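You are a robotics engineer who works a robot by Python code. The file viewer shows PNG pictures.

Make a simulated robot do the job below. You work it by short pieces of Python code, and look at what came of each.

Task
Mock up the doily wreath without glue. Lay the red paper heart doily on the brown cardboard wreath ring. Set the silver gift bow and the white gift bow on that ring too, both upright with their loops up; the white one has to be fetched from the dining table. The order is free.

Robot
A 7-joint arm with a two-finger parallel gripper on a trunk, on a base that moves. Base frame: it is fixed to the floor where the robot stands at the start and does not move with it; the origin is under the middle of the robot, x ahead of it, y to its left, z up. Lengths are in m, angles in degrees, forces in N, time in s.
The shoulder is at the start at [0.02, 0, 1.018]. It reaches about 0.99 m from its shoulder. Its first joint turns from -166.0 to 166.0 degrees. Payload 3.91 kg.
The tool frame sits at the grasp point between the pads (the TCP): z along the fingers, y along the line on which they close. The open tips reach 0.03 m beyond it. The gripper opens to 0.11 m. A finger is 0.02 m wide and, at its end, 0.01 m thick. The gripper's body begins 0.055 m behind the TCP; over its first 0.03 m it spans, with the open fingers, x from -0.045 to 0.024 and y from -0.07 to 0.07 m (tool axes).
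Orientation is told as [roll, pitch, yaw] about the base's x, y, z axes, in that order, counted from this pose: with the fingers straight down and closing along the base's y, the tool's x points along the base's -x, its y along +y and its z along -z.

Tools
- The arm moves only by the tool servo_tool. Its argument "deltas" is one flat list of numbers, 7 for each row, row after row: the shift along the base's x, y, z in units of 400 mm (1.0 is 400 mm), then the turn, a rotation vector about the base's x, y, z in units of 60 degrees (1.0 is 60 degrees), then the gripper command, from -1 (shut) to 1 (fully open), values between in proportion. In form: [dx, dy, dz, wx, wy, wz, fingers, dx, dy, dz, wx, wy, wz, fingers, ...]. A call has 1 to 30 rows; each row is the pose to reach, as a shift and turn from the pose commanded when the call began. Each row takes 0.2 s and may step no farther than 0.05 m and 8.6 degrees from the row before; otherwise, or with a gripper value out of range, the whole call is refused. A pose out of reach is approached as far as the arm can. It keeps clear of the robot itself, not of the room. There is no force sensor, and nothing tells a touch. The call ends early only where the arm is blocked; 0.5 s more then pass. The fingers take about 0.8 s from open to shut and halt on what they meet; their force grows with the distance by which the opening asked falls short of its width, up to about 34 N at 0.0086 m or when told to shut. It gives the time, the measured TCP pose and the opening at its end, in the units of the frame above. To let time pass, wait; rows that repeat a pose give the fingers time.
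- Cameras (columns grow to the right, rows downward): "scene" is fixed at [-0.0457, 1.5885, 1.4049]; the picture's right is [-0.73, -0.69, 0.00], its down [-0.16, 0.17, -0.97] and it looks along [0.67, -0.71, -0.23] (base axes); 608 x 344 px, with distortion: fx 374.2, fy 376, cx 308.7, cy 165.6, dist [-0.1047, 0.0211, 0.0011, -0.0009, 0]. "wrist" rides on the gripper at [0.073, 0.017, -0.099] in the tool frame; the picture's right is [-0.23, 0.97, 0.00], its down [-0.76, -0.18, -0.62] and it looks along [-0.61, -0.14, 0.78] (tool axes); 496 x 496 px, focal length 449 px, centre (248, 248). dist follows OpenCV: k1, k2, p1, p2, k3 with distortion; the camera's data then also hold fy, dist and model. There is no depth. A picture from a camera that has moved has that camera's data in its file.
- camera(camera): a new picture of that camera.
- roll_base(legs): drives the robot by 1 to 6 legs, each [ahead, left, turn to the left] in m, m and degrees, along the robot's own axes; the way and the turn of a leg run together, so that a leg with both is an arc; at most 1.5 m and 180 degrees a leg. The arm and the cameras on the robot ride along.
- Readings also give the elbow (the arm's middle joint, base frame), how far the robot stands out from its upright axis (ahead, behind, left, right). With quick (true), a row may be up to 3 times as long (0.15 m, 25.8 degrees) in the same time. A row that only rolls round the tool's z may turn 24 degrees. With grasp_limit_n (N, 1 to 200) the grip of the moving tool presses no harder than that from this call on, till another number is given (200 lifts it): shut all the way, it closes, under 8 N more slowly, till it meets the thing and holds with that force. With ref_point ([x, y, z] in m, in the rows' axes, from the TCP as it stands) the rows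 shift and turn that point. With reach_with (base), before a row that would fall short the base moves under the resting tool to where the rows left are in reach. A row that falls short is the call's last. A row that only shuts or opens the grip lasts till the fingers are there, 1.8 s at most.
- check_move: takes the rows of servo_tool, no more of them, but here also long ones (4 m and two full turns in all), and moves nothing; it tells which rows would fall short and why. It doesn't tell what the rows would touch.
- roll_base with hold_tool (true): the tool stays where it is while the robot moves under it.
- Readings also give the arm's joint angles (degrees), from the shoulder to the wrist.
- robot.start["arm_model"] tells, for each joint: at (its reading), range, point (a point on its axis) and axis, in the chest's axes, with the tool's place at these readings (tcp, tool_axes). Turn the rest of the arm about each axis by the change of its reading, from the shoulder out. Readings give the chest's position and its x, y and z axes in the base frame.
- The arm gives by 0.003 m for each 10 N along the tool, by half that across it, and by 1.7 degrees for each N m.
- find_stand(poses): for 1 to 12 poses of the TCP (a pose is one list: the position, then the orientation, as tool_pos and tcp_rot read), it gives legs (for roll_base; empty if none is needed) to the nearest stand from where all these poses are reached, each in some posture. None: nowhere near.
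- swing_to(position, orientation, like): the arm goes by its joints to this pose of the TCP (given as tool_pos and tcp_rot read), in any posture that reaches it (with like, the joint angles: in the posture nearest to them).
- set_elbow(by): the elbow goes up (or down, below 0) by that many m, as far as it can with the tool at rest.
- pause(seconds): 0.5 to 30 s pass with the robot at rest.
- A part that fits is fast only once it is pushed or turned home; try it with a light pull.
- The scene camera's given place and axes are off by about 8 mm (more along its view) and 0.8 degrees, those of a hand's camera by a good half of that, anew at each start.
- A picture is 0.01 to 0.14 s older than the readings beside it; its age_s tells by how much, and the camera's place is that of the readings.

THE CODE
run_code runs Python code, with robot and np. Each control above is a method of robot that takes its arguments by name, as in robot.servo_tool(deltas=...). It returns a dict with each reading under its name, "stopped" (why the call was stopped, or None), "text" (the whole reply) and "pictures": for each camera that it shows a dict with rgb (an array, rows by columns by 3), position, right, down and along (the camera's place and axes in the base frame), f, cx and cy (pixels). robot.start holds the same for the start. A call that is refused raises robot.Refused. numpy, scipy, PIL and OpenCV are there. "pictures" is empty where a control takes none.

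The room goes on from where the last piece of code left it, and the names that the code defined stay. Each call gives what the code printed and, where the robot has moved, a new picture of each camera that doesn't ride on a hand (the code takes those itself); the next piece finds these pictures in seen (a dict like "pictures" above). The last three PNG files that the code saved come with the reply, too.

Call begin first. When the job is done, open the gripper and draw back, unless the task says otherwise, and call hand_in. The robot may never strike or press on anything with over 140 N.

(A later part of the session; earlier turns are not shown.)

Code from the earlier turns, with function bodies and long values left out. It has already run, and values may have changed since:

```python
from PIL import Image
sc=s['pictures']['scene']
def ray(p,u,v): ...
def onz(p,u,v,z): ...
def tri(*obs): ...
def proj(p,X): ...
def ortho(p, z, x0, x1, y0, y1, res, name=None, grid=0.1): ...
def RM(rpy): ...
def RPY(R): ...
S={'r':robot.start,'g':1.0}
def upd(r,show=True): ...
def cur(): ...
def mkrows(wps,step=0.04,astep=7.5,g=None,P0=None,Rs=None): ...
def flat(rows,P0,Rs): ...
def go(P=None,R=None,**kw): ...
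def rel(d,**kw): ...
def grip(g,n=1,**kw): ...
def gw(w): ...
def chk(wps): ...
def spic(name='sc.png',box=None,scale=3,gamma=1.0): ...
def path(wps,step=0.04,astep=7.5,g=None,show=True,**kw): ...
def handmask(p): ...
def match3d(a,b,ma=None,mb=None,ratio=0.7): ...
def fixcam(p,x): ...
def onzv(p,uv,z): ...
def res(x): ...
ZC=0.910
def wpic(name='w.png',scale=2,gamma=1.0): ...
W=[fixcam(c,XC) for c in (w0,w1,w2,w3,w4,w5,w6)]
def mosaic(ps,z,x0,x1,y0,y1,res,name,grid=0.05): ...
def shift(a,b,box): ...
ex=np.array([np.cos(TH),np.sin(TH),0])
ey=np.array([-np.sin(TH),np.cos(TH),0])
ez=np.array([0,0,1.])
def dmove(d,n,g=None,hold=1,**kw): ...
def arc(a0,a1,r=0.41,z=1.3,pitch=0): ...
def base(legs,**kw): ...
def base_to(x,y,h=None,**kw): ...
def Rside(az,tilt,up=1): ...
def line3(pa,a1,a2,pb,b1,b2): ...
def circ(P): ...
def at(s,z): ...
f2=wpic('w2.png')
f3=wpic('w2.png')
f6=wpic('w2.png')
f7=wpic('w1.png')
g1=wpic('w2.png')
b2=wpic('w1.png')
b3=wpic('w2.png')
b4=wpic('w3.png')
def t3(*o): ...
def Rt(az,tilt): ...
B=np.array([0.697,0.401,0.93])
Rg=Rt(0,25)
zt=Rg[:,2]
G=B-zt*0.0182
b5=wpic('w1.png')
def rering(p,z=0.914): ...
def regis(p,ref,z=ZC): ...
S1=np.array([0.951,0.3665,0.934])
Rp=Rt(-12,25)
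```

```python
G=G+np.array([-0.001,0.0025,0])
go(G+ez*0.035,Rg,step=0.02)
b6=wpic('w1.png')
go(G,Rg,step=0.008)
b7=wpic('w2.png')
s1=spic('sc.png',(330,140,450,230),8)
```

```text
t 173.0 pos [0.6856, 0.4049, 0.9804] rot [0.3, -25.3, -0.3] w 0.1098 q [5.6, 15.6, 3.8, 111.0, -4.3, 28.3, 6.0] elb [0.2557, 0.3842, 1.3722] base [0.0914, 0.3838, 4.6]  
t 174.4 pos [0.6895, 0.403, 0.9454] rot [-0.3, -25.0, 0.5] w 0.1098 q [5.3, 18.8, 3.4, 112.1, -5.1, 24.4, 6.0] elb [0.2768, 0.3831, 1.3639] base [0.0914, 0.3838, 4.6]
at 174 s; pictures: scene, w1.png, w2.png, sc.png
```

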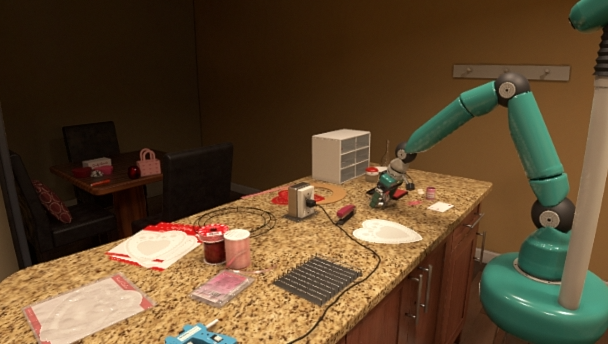

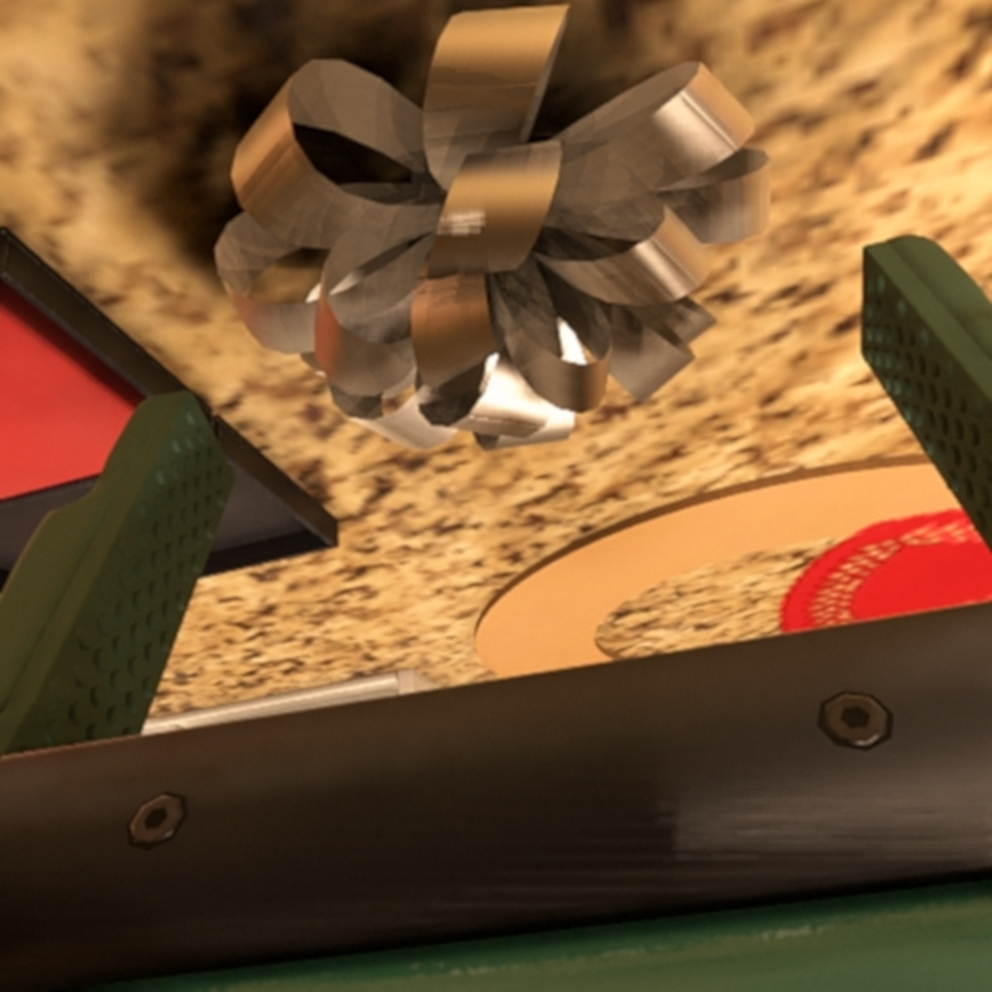

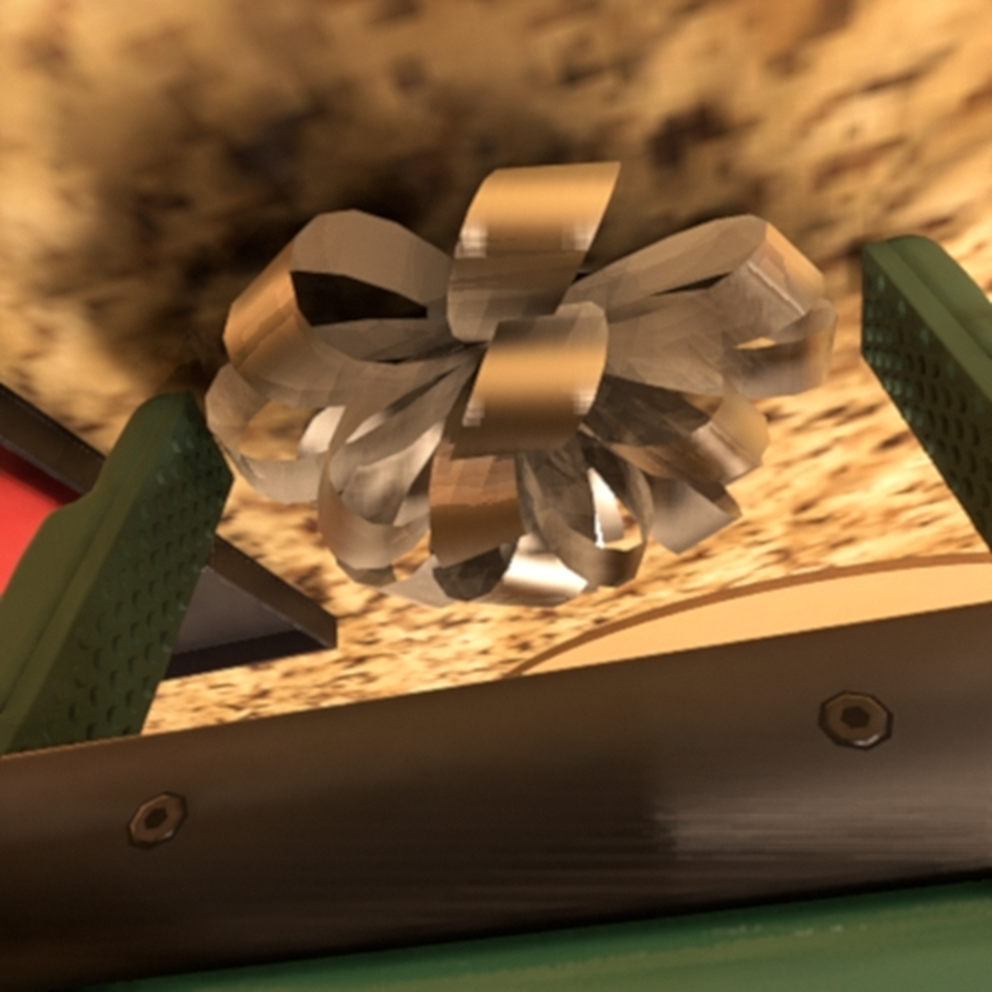

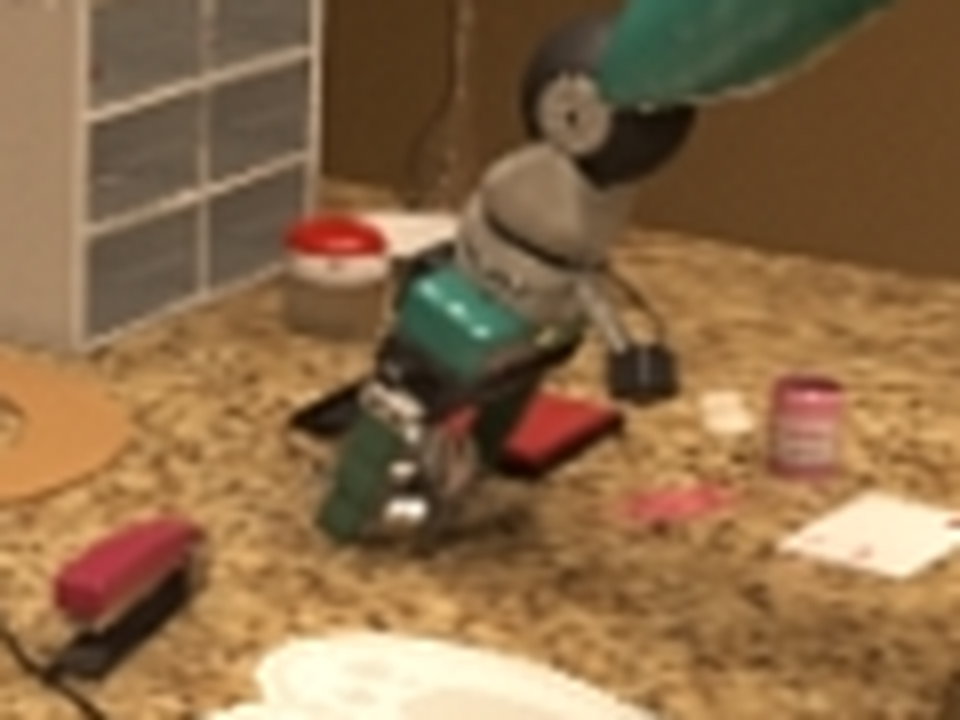

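```python
dmove([-0.004,0,0],1)
grip(-1,grasp_limit_n=4)
grip(-1,3)
Gs=cur()
b8=wpic('w1.png')
dmove([0,0,0.04],5)
b9=wpic('w2.png')
s1=spic('sc.png',(330,140,450,230),8)
```

```text
t 174.9 pos [0.6842, 0.4018, 0.9462] rot [-0.3, -25.0, 0.5] w 0.1098 q [5.4, 18.4, 3.4, 112.8, -5.0, 24.1, 6.0] elb [0.271, 0.3839, 1.3666] base [0.0915, 0.3838, 4.6]  
t 176.1 pos [0.6843, 0.4018, 0.9465] rot [-0.3, -25.0, 0.5] w 0.0988 q [5.4, 18.3, 3.4, 112.7, -5.0, 24.2, 5.9] elb [0.271, 0.3839, 1.3666] base [0.0915, 0.3838, 4.6]  
t 176.8 pos [0.6843, 0.4018, 0.9466] rot [-0.3, -25.0, 0.5] w 0.0988 q [5.4, 18.3, 3.4, 112.7, -5.0, 24.2, 5.9] elb [0.271, 0.3839, 1.3666] base [0.0915, 0.3838, 4.6]  
t 178.9 pos [0.6859, 0.4022, 0.9866] rot [-0.3, -24.9, 0.5] w 0.0988 q [5.9, 15.1, 3.9, 110.8, -4.1, 29.4, 5.0] elb [0.2519, 0.3858, 1.372] base [0.0915, 0.3838, 4.6]
at 179 s; pictures: scene, w1.png, w2.png, sc.png
```

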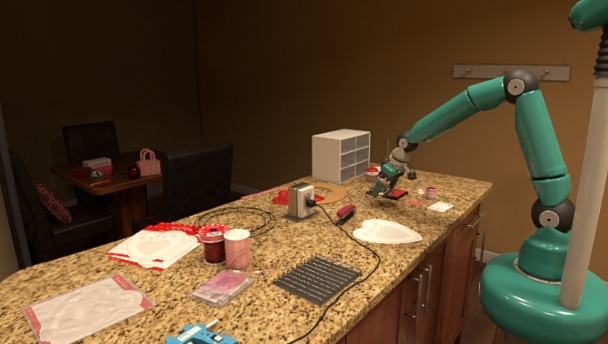

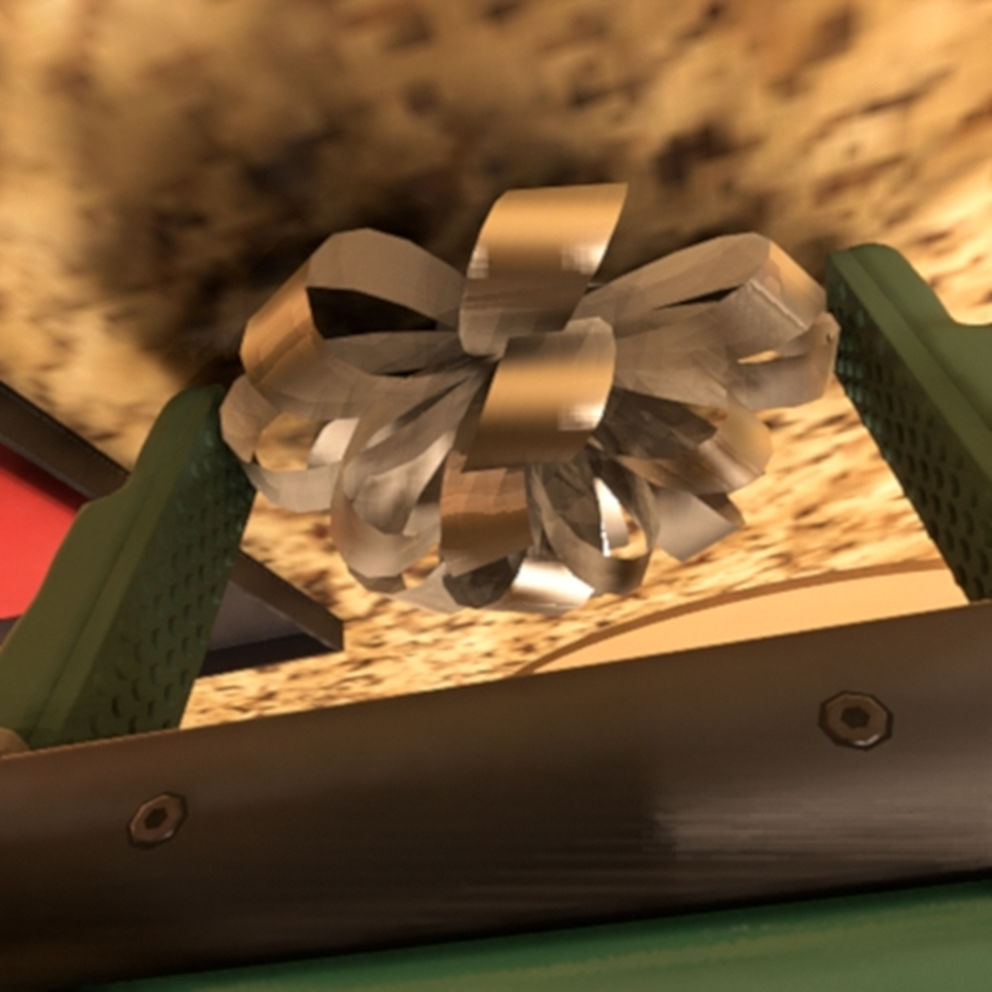

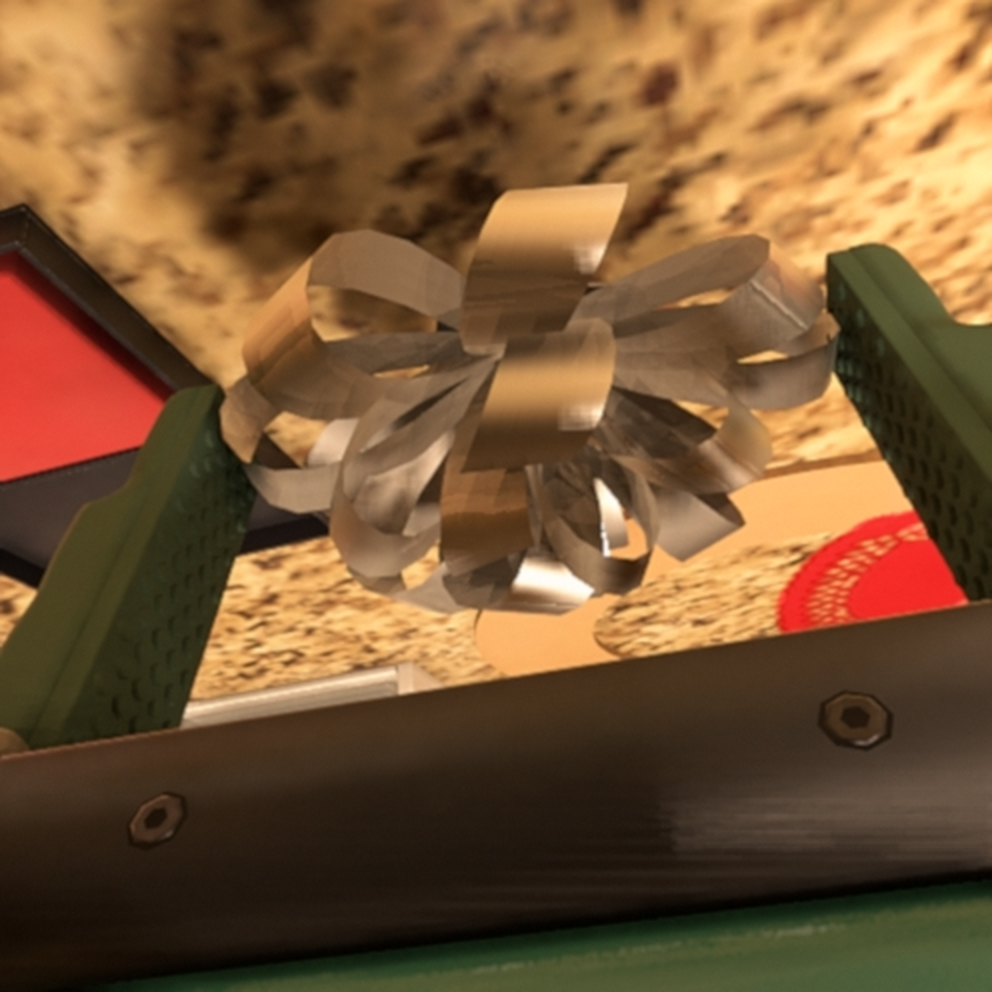

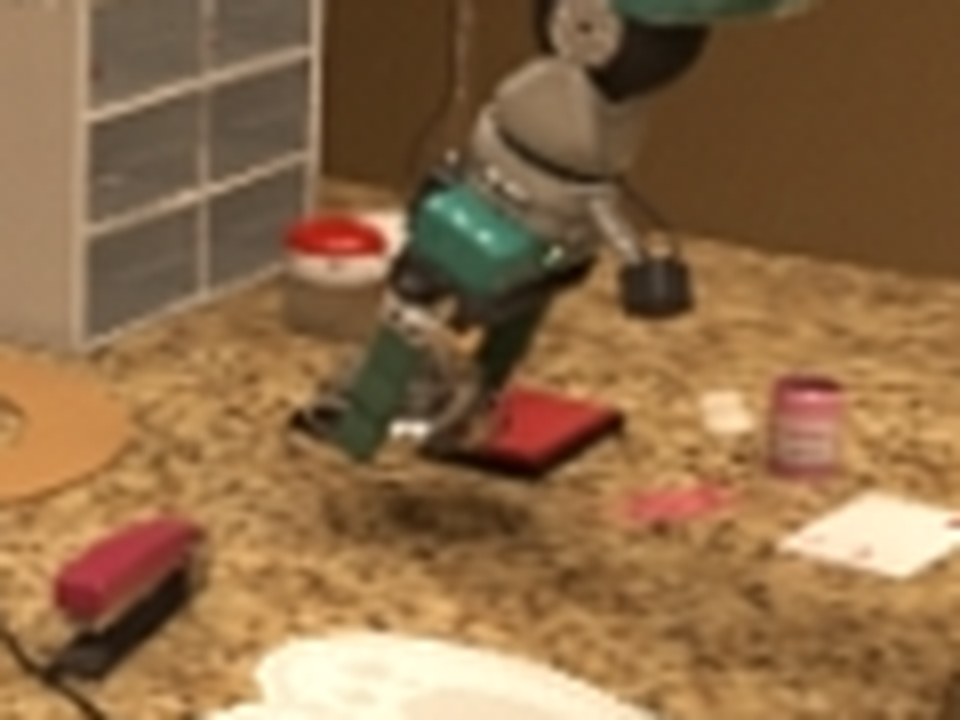

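```python
outer=[(478,540),(500,490),(600,420),(720,372),(850,346),(520,597),(600,620)]
inner=[(589,542),(620,495),(700,455),(790,433),(640,580),(720,587)]
print(circ(np.array([onz(b5,a/2,b/2,0.914) for a,b in outer])),circ(np.array([onz(b5,a/2,b/2,0.914) for a,b in inner])))
C=np.array([0.985,0.476,0])
def band(a,r=0.1125): return C+r*np.array([np.cos(np.radians(a)),np.sin(np.radians(a)),0])
azp=-12;Rp=Rt(azp,25);up=np.array([np.cos(np.radians(azp)),np.sin(np.radians(azp)),0])
P1=band(250)-0.0117*up+ez*0.9515
print(P1)
path([([0.70,0.40,1.0],None),(P1+ez*0.04-0.05*up,Rp),(P1+ez*0.025,Rp)],step=0.02)
c1=wpic('w2.png')
s1=spic('sc.png',(270,120,400,220),8)
```

```text
(array([0.9906, 0.4782]), np.float64(0.14339120904359942)) (array([0.9904, 0.477 ]), np.float64(0.0864502328722485))
[0.9351 0.3727 0.9515]
t 182.2 pos [0.933, 0.3721, 0.9751] rot [0.3, -25.2, -12.1] w 0.0988 q [3.6, 55.2, -1.3, 46.3, -4.9, 54.0, 14.7] elb [0.4488, 0.3877, 1.2036] base [0.0914, 0.3838, 4.6]
at 182 s; pictures: scene, w2.png, sc.png
```

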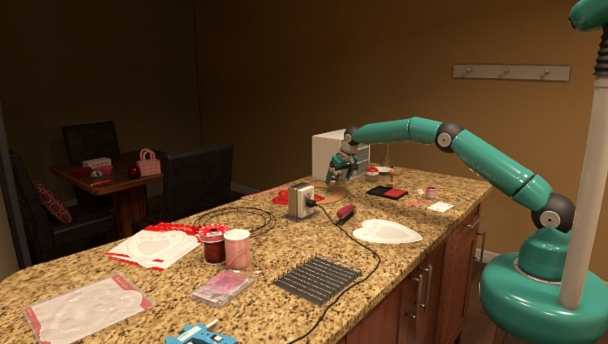

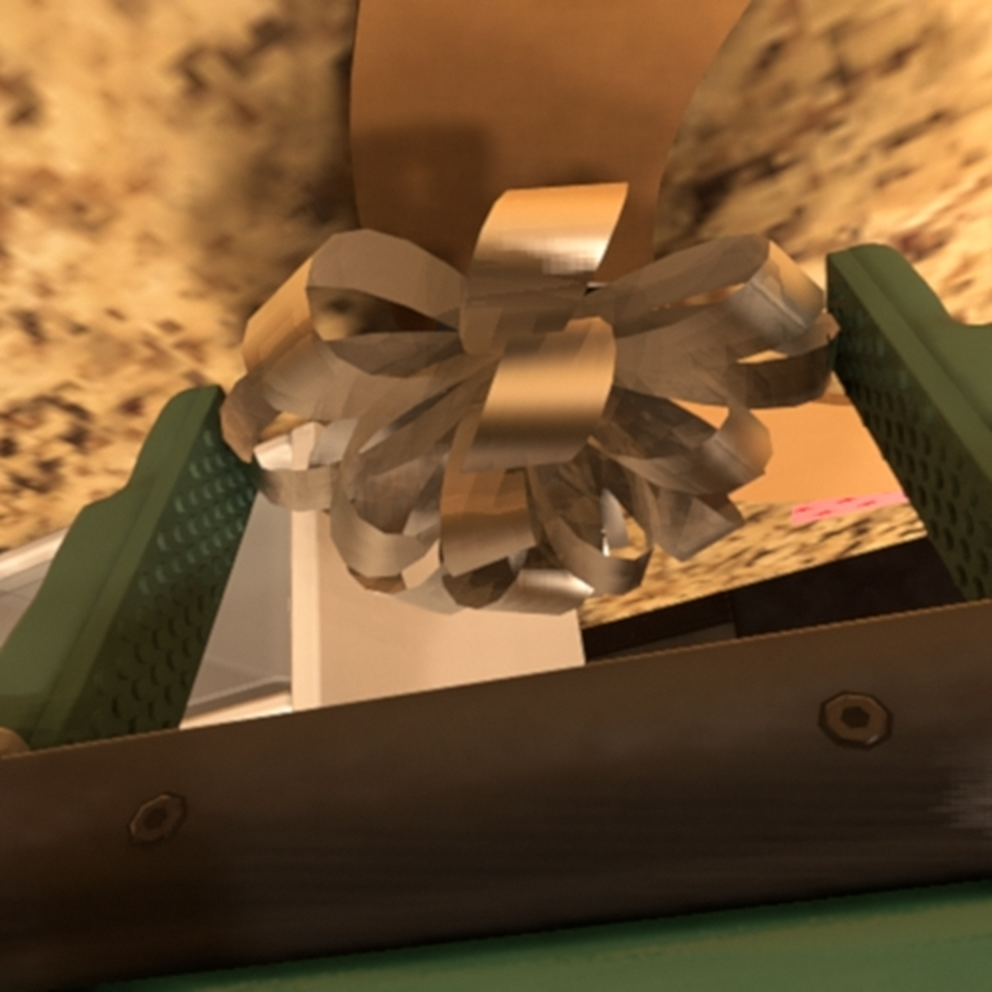

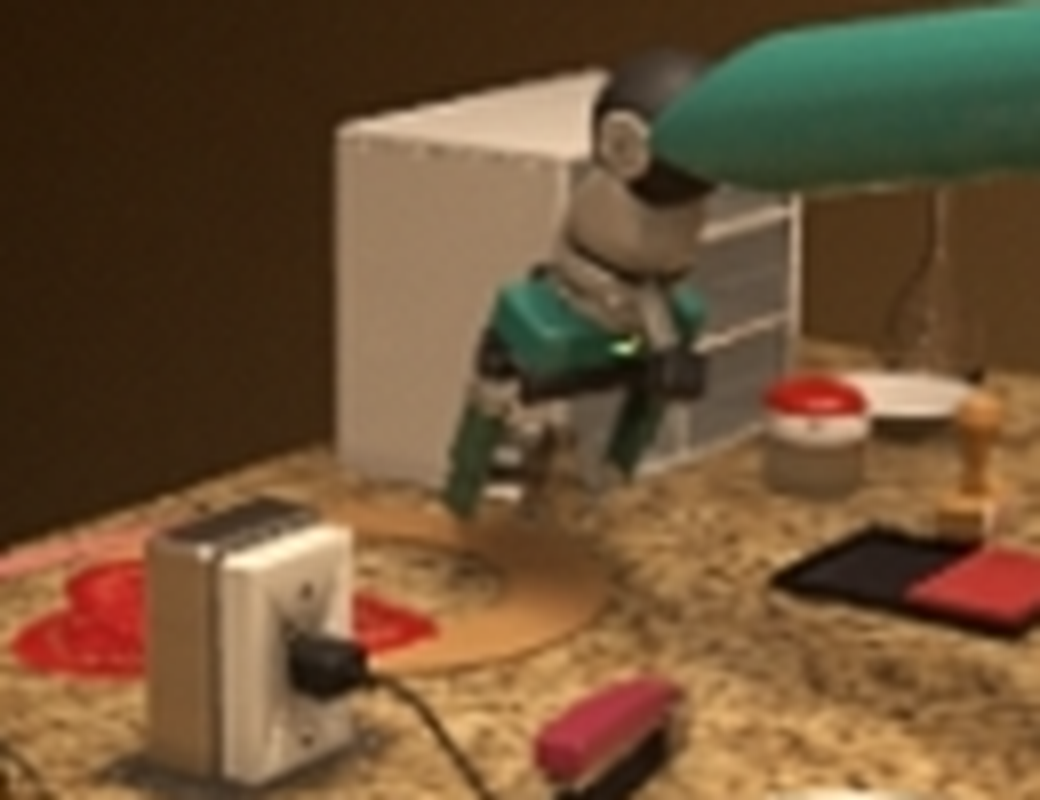

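```python
for p,(a,b),(c_,d_) in [(f7,(241,480),(227,480)),(f6,(58,520),(44,520)),(b8,(760,594),(760,584))]:
    Pb=onz(p,c_/2,d_/2,ZC);rb=np.linalg.norm((Pb-C)[:2])
    print(rb,[(z,round(np.linalg.norm((onz(p,a/2,b/2,z)-C)[:2]),4)) for z in (0.913,0.914,0.915,0.916,0.918)])
for a,b in [(357,10),(350,120),(358,225),(748,5),(680,120),(652,250)]:
    print(np.linalg.norm((onz(c1,a/2,b/2,0.914)-C)[:2]))
regis(c1,g1)
```

```text
0.1357226262925698 [(0.913, np.float64(0.1352)), (0.914, np.float64(0.1359)), (0.915, np.float64(0.1367)), (0.916, np.float64(0.1374)), (0.918, np.float64(0.1388))]
0.13505774217524832 [(0.913, np.float64(0.1346)), (0.914, np.float64(0.1351)), (0.915, np.float64(0.1356)), (0.916, np.float64(0.1361)), (0.918, np.float64(0.1371))]
0.1376626393697196 [(0.913, np.float64(0.1371)), (0.914, np.float64(0.1401)), (0.915, np.float64(0.143)), (0.916, np.float64(0.146)), (0.918, np.float64(0.1519))]
0.1382670834060062
0.13865341906182924
0.13996657499161438
0.08174488058842416
0.08330254726265149
0.08539033674647688
15 [ 0.0023 -0.002   0.    ] [0.0002 0.0002 0.    ]
at 182 s; pictures: none, as the robot has not moved
```

```python
go(P1+ez*0.006+np.array([0,0.001,0]),Rp,step=0.006)
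c2=wpic(None)
d=P1+np.array([0,0.001,-0.0005])-cur()[0]
dmove(d,3)
c3=wpic('w1.png')
rows=[]
for w_ in [0.098,0.101,0.104,0.107,0.11,0.11,0.11]: rows+=[0,0,0,0,0,0,gw(w_)]
S['g']=1
upd(robot.servo_tool(deltas=rows))
c4=wpic('w2.png')
```

```text
t 183.0 pos [0.9367, 0.3741, 0.9585] rot [-0.2, -24.9, -11.8] w 0.0988 q [3.2, 56.6, -1.6, 46.1, -5.2, 53.2, 15.1] elb [0.454, 0.3937, 1.1902] base [0.0915, 0.3838, 4.6]  
t 184.0 pos [0.9357, 0.3738, 0.9506] rot [-0.2, -24.9, -11.9] w 0.0988 q [3.2, 56.4, -1.7, 47.6, -5.3, 51.9, 15.1] elb [0.4526, 0.3931, 1.1944] base [0.0915, 0.3838, 4.6]  
t 185.6 pos [0.9356, 0.3737, 0.9507] rot [-0.2, -24.9, -11.9] w 0.1099 q [3.2, 56.4, -1.7, 47.6, -5.3, 51.9, 15.1] elb [0.4526, 0.3931, 1.1944] base [0.0915, 0.3838, 4.6]
at 186 s; pictures: scene, w1.png, w2.png
```

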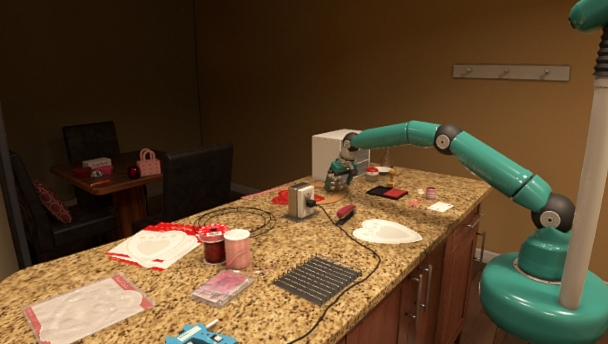

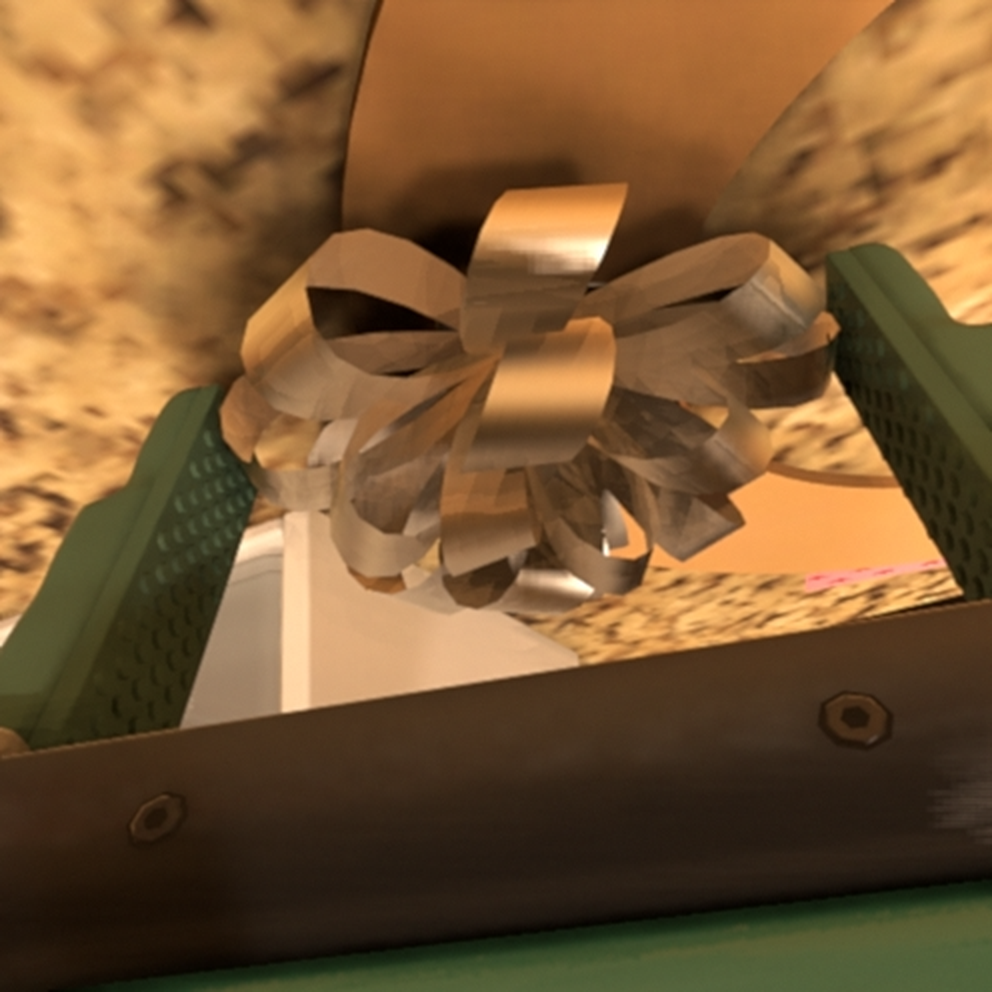

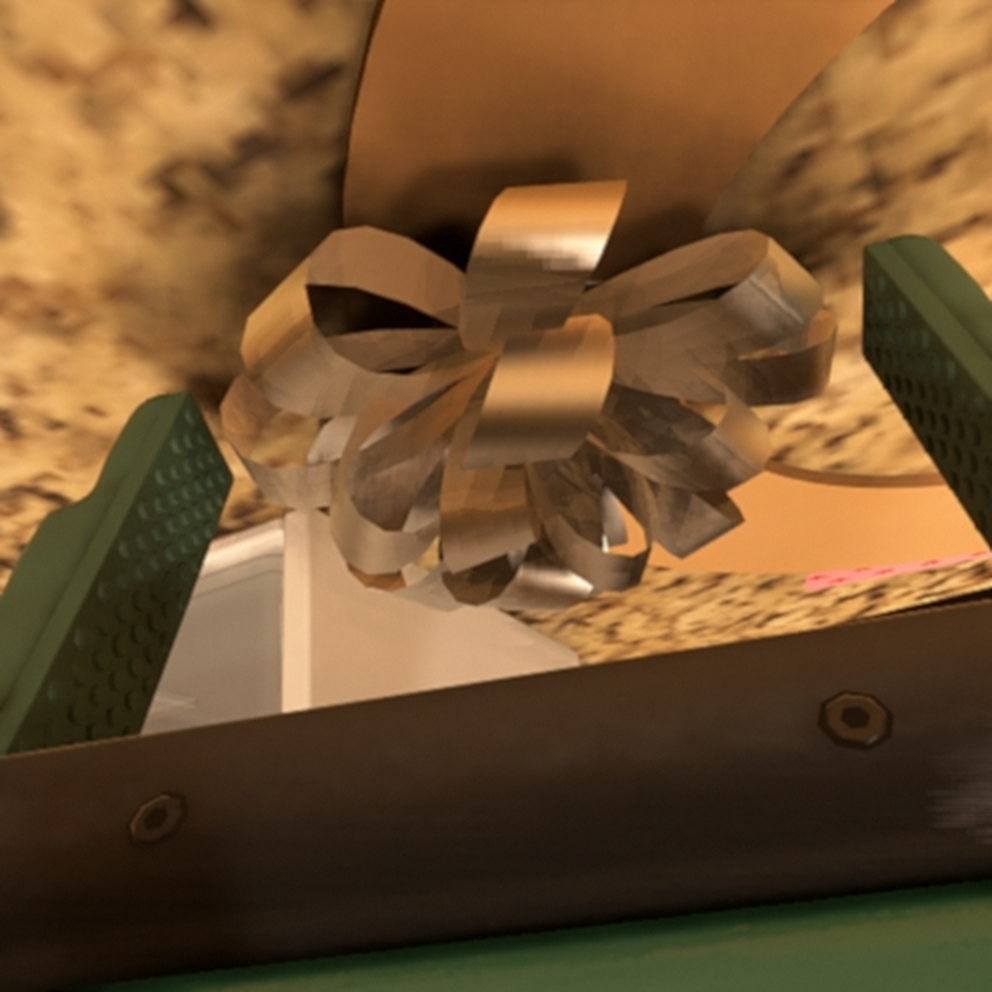

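```python
dmove(ez*0.06-0.015*up,8)
go([0.82,0.44,1.17],[0,-5,10])
g2=wpic('w1.png')
go([0.55,0.6,1.35],[0,-25,70])
l1=wpic(None)
go([0.3,0.85,1.35],[0,-25,100])
l2=wpic(None)
Image.fromarray(np.hstack([l1['rgb'],l2['rgb']])).resize((1488,744)).save('l.png')
```

```text
t 187.8 pos [0.9205, 0.378, 1.0121] rot [-0.2, -24.9, -11.9] w 0.1099 q [2.9, 51.1, -1.7, 48.6, -5.1, 56.1, 14.9] elb [0.4358, 0.3911, 1.226] base [0.0915, 0.3838, 4.6]  
t 189.3 pos [0.8176, 0.4402, 1.1699] rot [-0.1, -5.0, 9.9] w 0.1099 q [1.6, 47.5, 4.9, 29.6, -3.4, 97.9, -4.2] elb [0.4217, 0.4034, 1.2465] base [0.0915, 0.3837, 4.6]  
t 192.1 pos [0.5539, 0.5986, 1.3496] rot [0.4, -24.8, 69.6] w 0.1099 q [5.3, 2.4, 19.7, 73.0, 18.3, 88.9, -48.5] elb [0.166, 0.3952, 1.3964] base [0.0914, 0.3838, 4.6]  
t 194.5 pos [0.2994, 0.8494, 1.3494] rot [-0.1, -25.0, 100.1] w 0.1099 q [-17.7, 2.5, 42.2, 73.6, 12.7, 84.0, -34.9] elb [0.1446, 0.4279, 1.3964] base [0.0914, 0.3838, 4.6]
at 195 s; pictures: scene, w1.png, l.png
```

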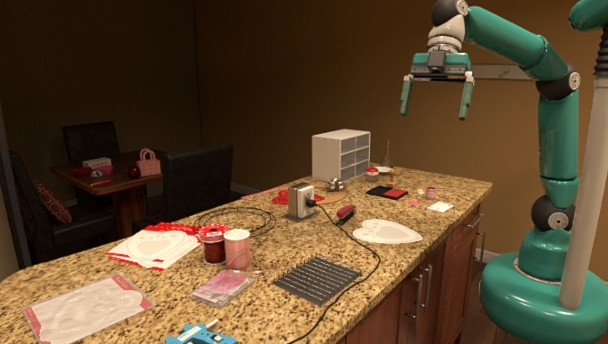

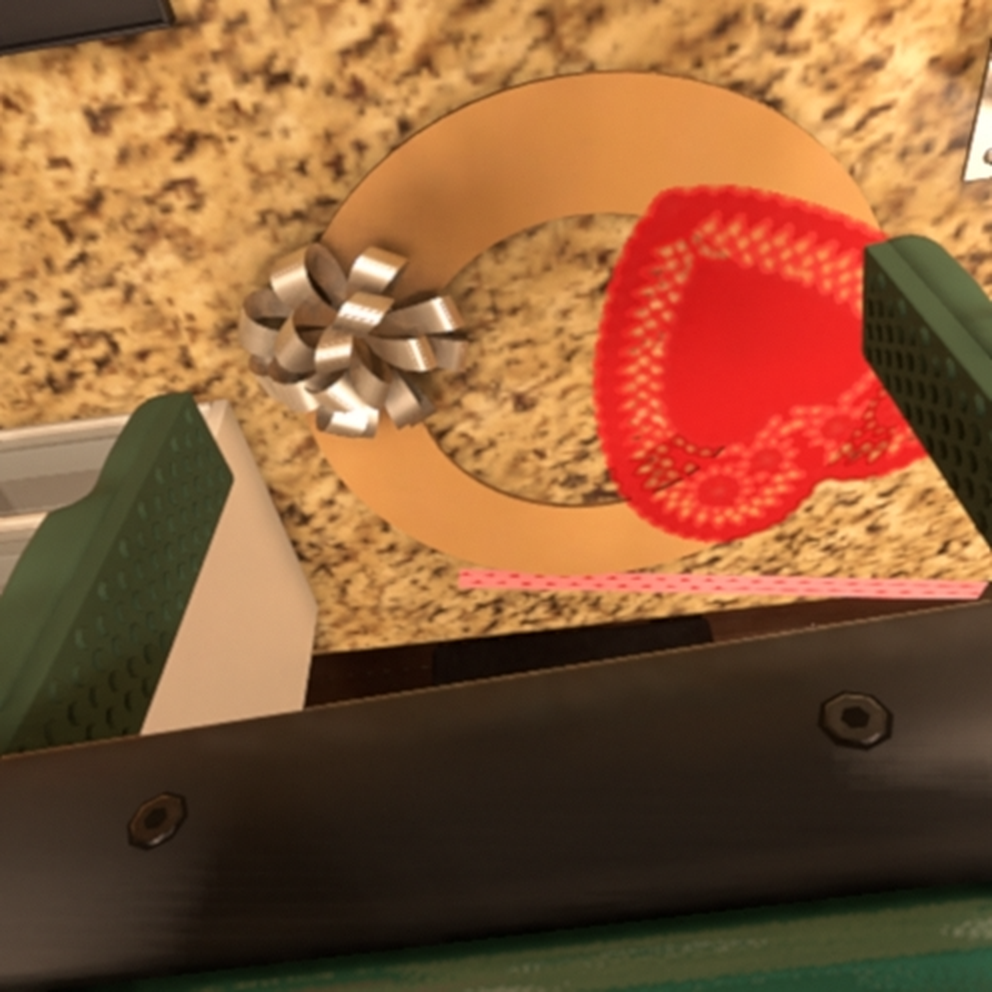

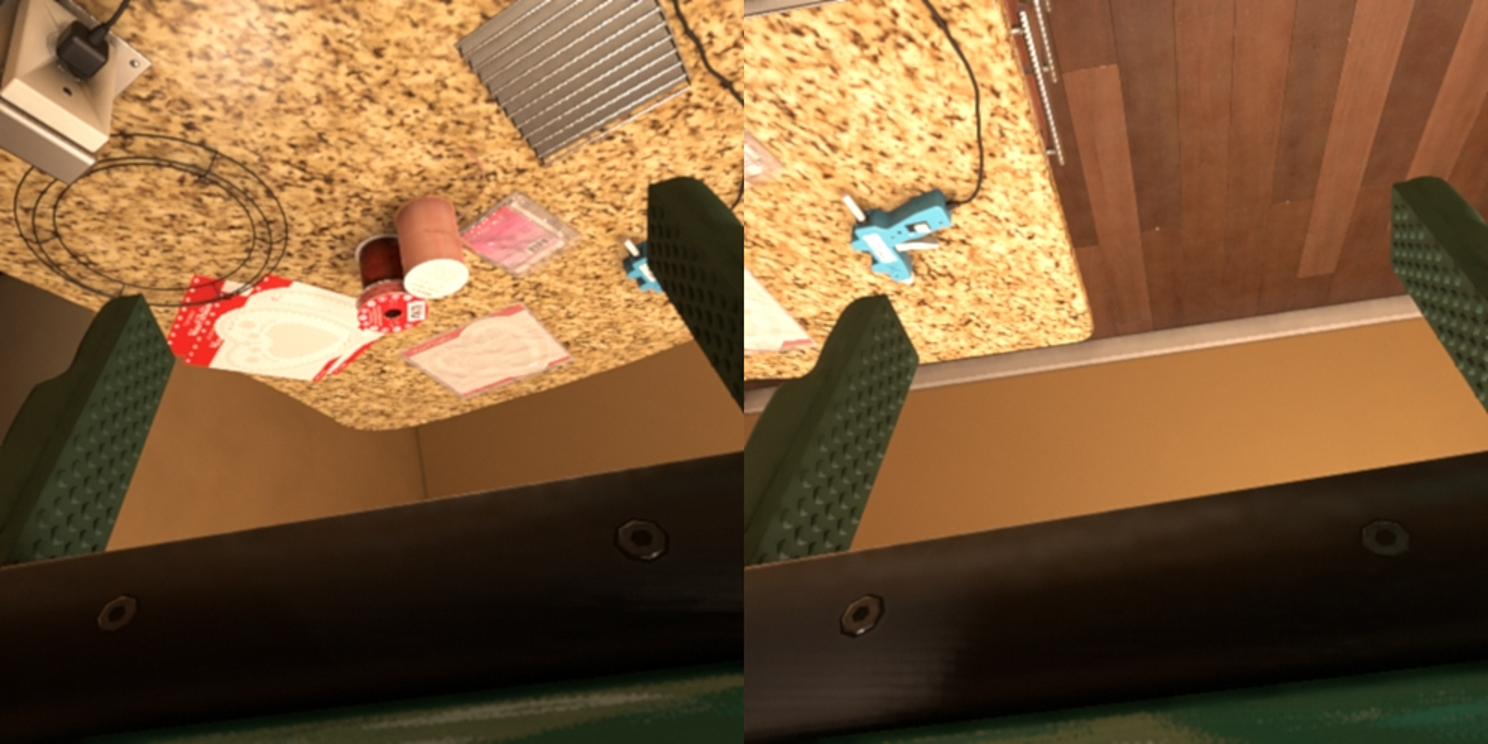

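```python
def rm(P): return np.array([P@ex,P@ey,P[2]])
def wd(x,y,z=0): return x*ex+y*ey+z*ez
print('counter LF',rm(onz(l2,(1090-744)/1.5,335/1.5,ZC)),'LB',rm(onz(l1,350/1.5,428/1.5,ZC)),'end',rm(onz(l1,690/1.5,343/1.5,ZC)),'far',rm(onz(l1,250/1.5,378/1.5,ZC)))
print('left wall',rm(onz(l2,(1100-744)/1.5,337/1.5,0)),rm(onz(l2,(1405-744)/1.5,294/1.5,0)),rm(onz(l2,(920-744)/1.5,364/1.5,0)))
print('RF',rm(np.array([0.46,-0.215,0])),'can',rm(np.array([1.21,-0.52,0])),'rwall',rm(np.array([1.2,-1.14,0])),rm(np.array([-1.1,-1.33,0])),'robot',rm(np.array([0.0915,0.384,0])))
def vline(obs):
    A=[];b=[]
    for p,u_,v_ in obs:
        o,d=ray(p,u_,v_);n=np.array([-d[1],d[0]]);n/=np.linalg.norm(n);A.append(n);b.append(n@o[:2])
    return rm(np.r_[np.linalg.lstsq(np.array(A),np.array(b),rcond=None)[0],0])
print('wall end',vline([(W[4],800/2,300/2),(W[5],30/2,250/2),(sc,50/3,650/3)]))
print('wall crease',vline([(W[4],950/2,150/2),(W[5],200/2,290/2)]))
print('corner',vline([(l1,420/1.5,460/1.5),(W[5],620/2,440/2)]))
print('bow',rm(tri((W[4],565/2,260/2),(sc,290/3,520/3),(f2,550/2,185/2))[0]),rm(tri((W[4],565/2,260/2),(f2,550/2,185/2))[0]))
print('chair L',rm(tri((W[4],628/2,238/2),(f2,630/2,200/2),(f3,892/2,145/2))[0]),'R',rm(tri((W[4],370/2,272/2),(f3,865/2,573/2))[0]))
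```

```text
counter LF [0.4475 1.5432 0.91  ] LB [1.2387 1.4007 0.91  ] end [0.6545 1.5735 0.91  ] far [1.2163 1.1203 0.91  ]
left wall [0.559  3.0924 0.    ] [-0.6875  3.1078  0.    ] [1.3229 3.0961 0.    ]
RF [ 0.4408 -0.252   0.    ] can [ 1.1633 -0.6174  0.    ] rwall [ 1.1026 -1.2345  0.    ] [-1.2053 -1.2354  0.    ] robot [0.1227 0.3752 0.    ]
wall end [2.4542 1.1784 0.    ]
wall crease [3.0201 2.0635 0.    ]
corner [1.9552 2.8677 0.    ]
bow [2.6223 0.6574 0.7983] [2.6542 0.6637 0.7861]
chair L [1.8608 0.5672 1.0034] R [1.8667 0.1347 0.9984]
at 195 s; pictures: none, as the robot has not moved
```

```python
go([0.2,0.85,1.42],[0,-65,115])
l3=wpic('w1.png',gamma=0.8)
print(proj(l3,sc['position'])*2)
go([0.42,0.72,1.42],[0,-70,70])
l4=wpic('w2.png',gamma=0.8)
```

```text
t 196.8 pos [0.1979, 0.8511, 1.4188] rot [-0.6, -64.8, 115.5] w 0.1099 q [-16.9, -15.8, 29.8, 92.6, 66.2, 71.2, -67.7] elb [0.0421, 0.3745, 1.394] base [0.0914, 0.3838, 4.6]  
[[482.4028 311.9846]]
t 198.7 pos [0.4211, 0.7183, 1.4225] rot [0.5, -70.2, 69.6] w 0.1099 q [-2.4, -22.6, 16.3, 101.6, 63.3, 54.9, -61.1] elb [0.0013, 0.3822, 1.3824] base [0.0914, 0.3838, 4.6]
at 199 s; pictures: scene, w1.png, w2.png
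```

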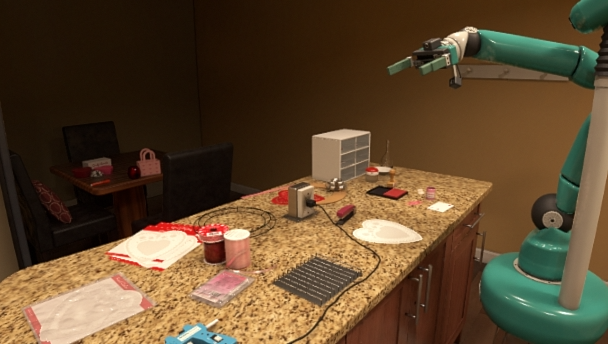

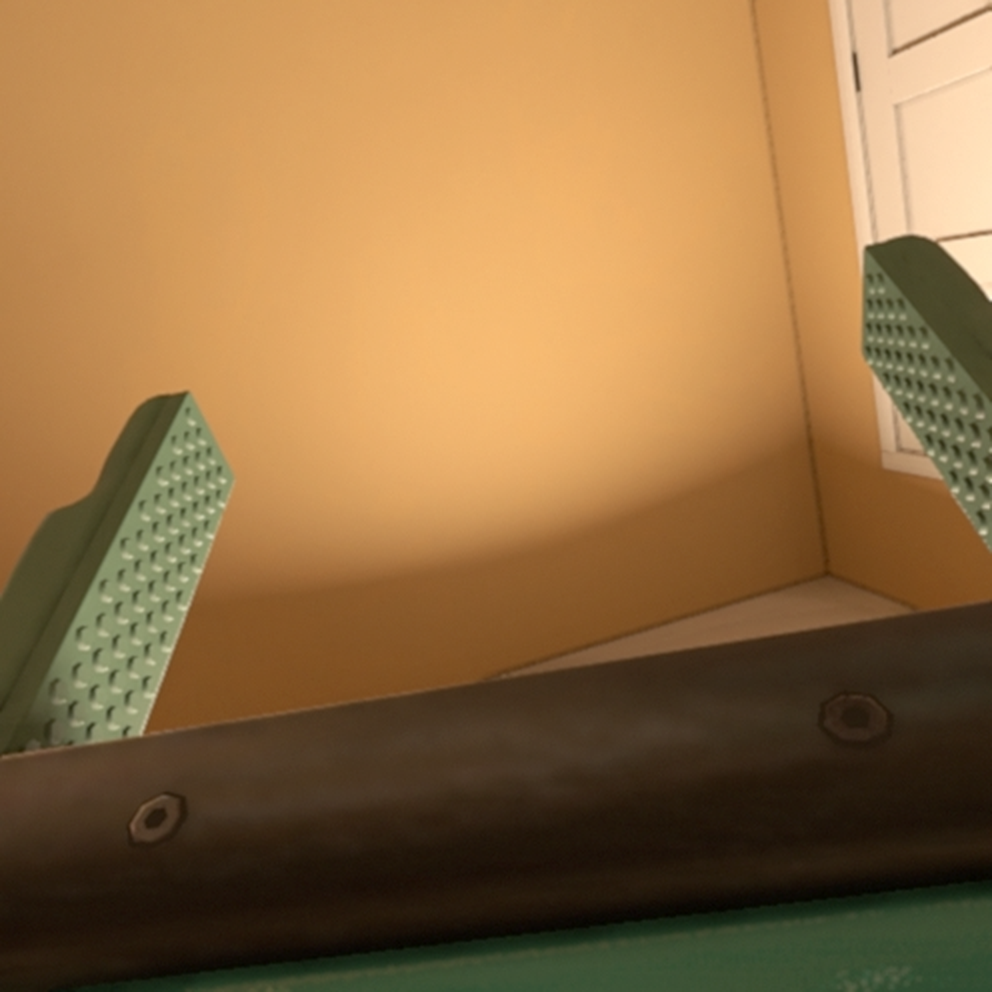

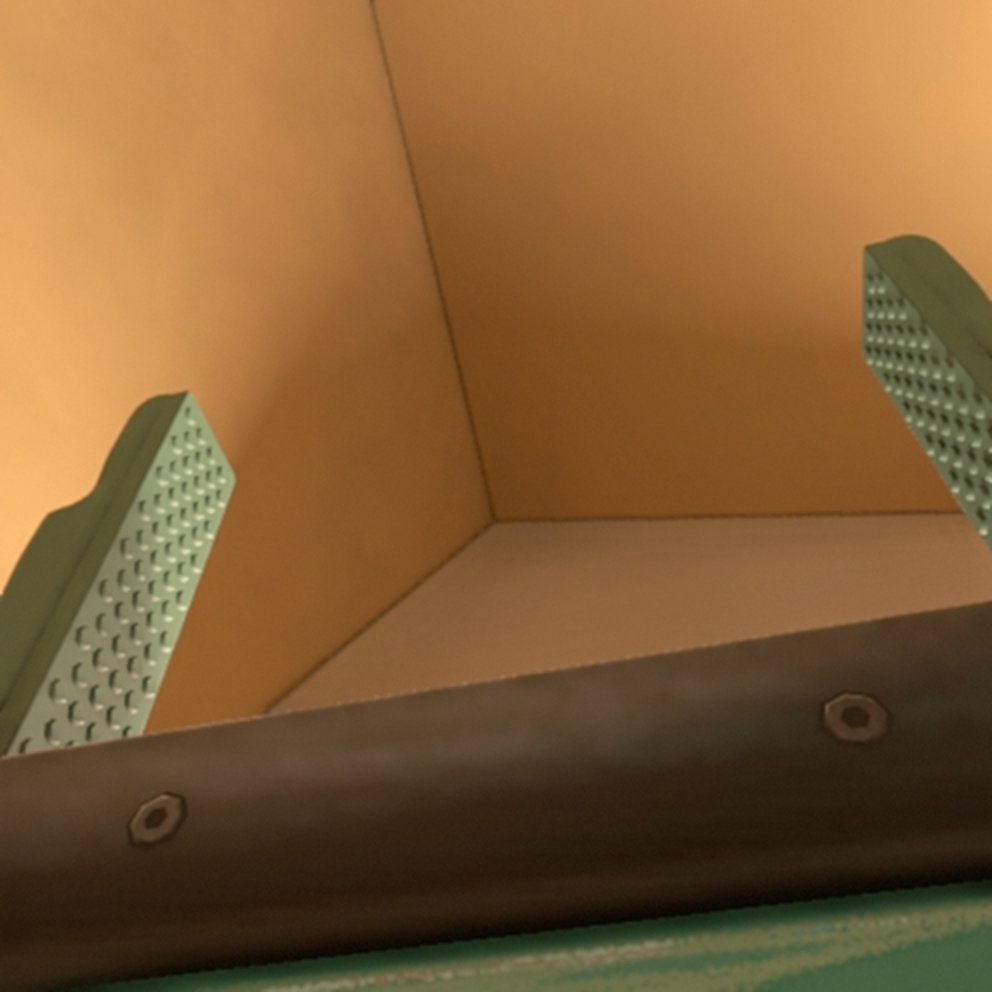

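```python
def bpose():
    bx,by,bh=S['r']['robot x, y, heading'];return np.array([bx,by,0]),bh
def loc(r_,a,z):
    b,h=bpose();return b+np.array([r_*np.cos(np.radians(h+a)),r_*np.sin(np.radians(h+a)),z])
def rbase(x,y,h=None,**kw):
    P=wd(x,y);r=base_to(P[0],P[1],None if h is None else h+4.7,**kw);print('room',rm(bpose()[0]),bpose()[1]-4.7);return r
go(loc(0.45,0,1.3),[0,-15,17])
rbase(-0.1,0.4)
rbase(-0.1,1.4)
rbase(-0.1,2.3)
m1=wpic('w1.png')
go(loc(0.5,-10,1.35),[0,-30,-5])
m2=wpic('w2.png',gamma=0.7)
```

```text
t 201.4 pos [0.5403, 0.4221, 1.2999] rot [0.3, -15.0, 16.9] w 0.1099 q [24.3, -8.6, 19.5, 89.5, 7.5, 84.3, -16.8] elb [0.0971, 0.4032, 1.3982] base [0.0914, 0.3838, 4.6]  
t 205.4 pos [0.3176, 0.4265, 1.2979] rot [0.2, -15.0, 17.1] w 0.1099 q [24.3, -8.6, 19.5, 89.6, 7.4, 84.2, -16.9] elb [-0.12, 0.4081, 1.3983] base [-0.1292, 0.3915, 4.5]  
[0.479, 0.322, 0.373, 0.372]
room [-0.0967  0.4008  0.    ] -0.20000000000000018
t 218.7 pos [0.2403, 1.4133, 1.2996] rot [0.3, -15.0, 15.9] w 0.1099 q [24.2, -8.6, 19.5, 89.5, 7.4, 84.2, -16.8] elb [-0.2023, 1.4043, 1.3995] base [-0.2078, 1.3849, 3.2]  
[0.479, 0.341, 0.371, 0.373]
room [-0.0936  1.3973  0.    ] -1.5
t 230.9 pos [0.1555, 2.3159, 1.2988] rot [0.3, -15.0, 15.8] w 0.1099 q [24.2, -8.6, 19.5, 89.5, 7.4, 84.2, -16.8] elb [-0.2825, 2.3075, 1.3983] base [-0.2924, 2.2873, 3.5]  
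[0.479, 0.324, 0.373, 0.372]
room [-0.104   2.3036  0.    ] -1.2000000000000002
t 232.1 pos [0.2027, 2.2323, 1.3514] rot [-0.3, -30.1, -5.0] w 0.1099 q [28.7, -7.0, 15.8, 83.6, 4.0, 73.2, -4.2] elb [-0.2758, 2.3014, 1.397] base [-0.2924, 2.2872, 3.5]
at 232 s; pictures: scene, w1.png, w2.png
```

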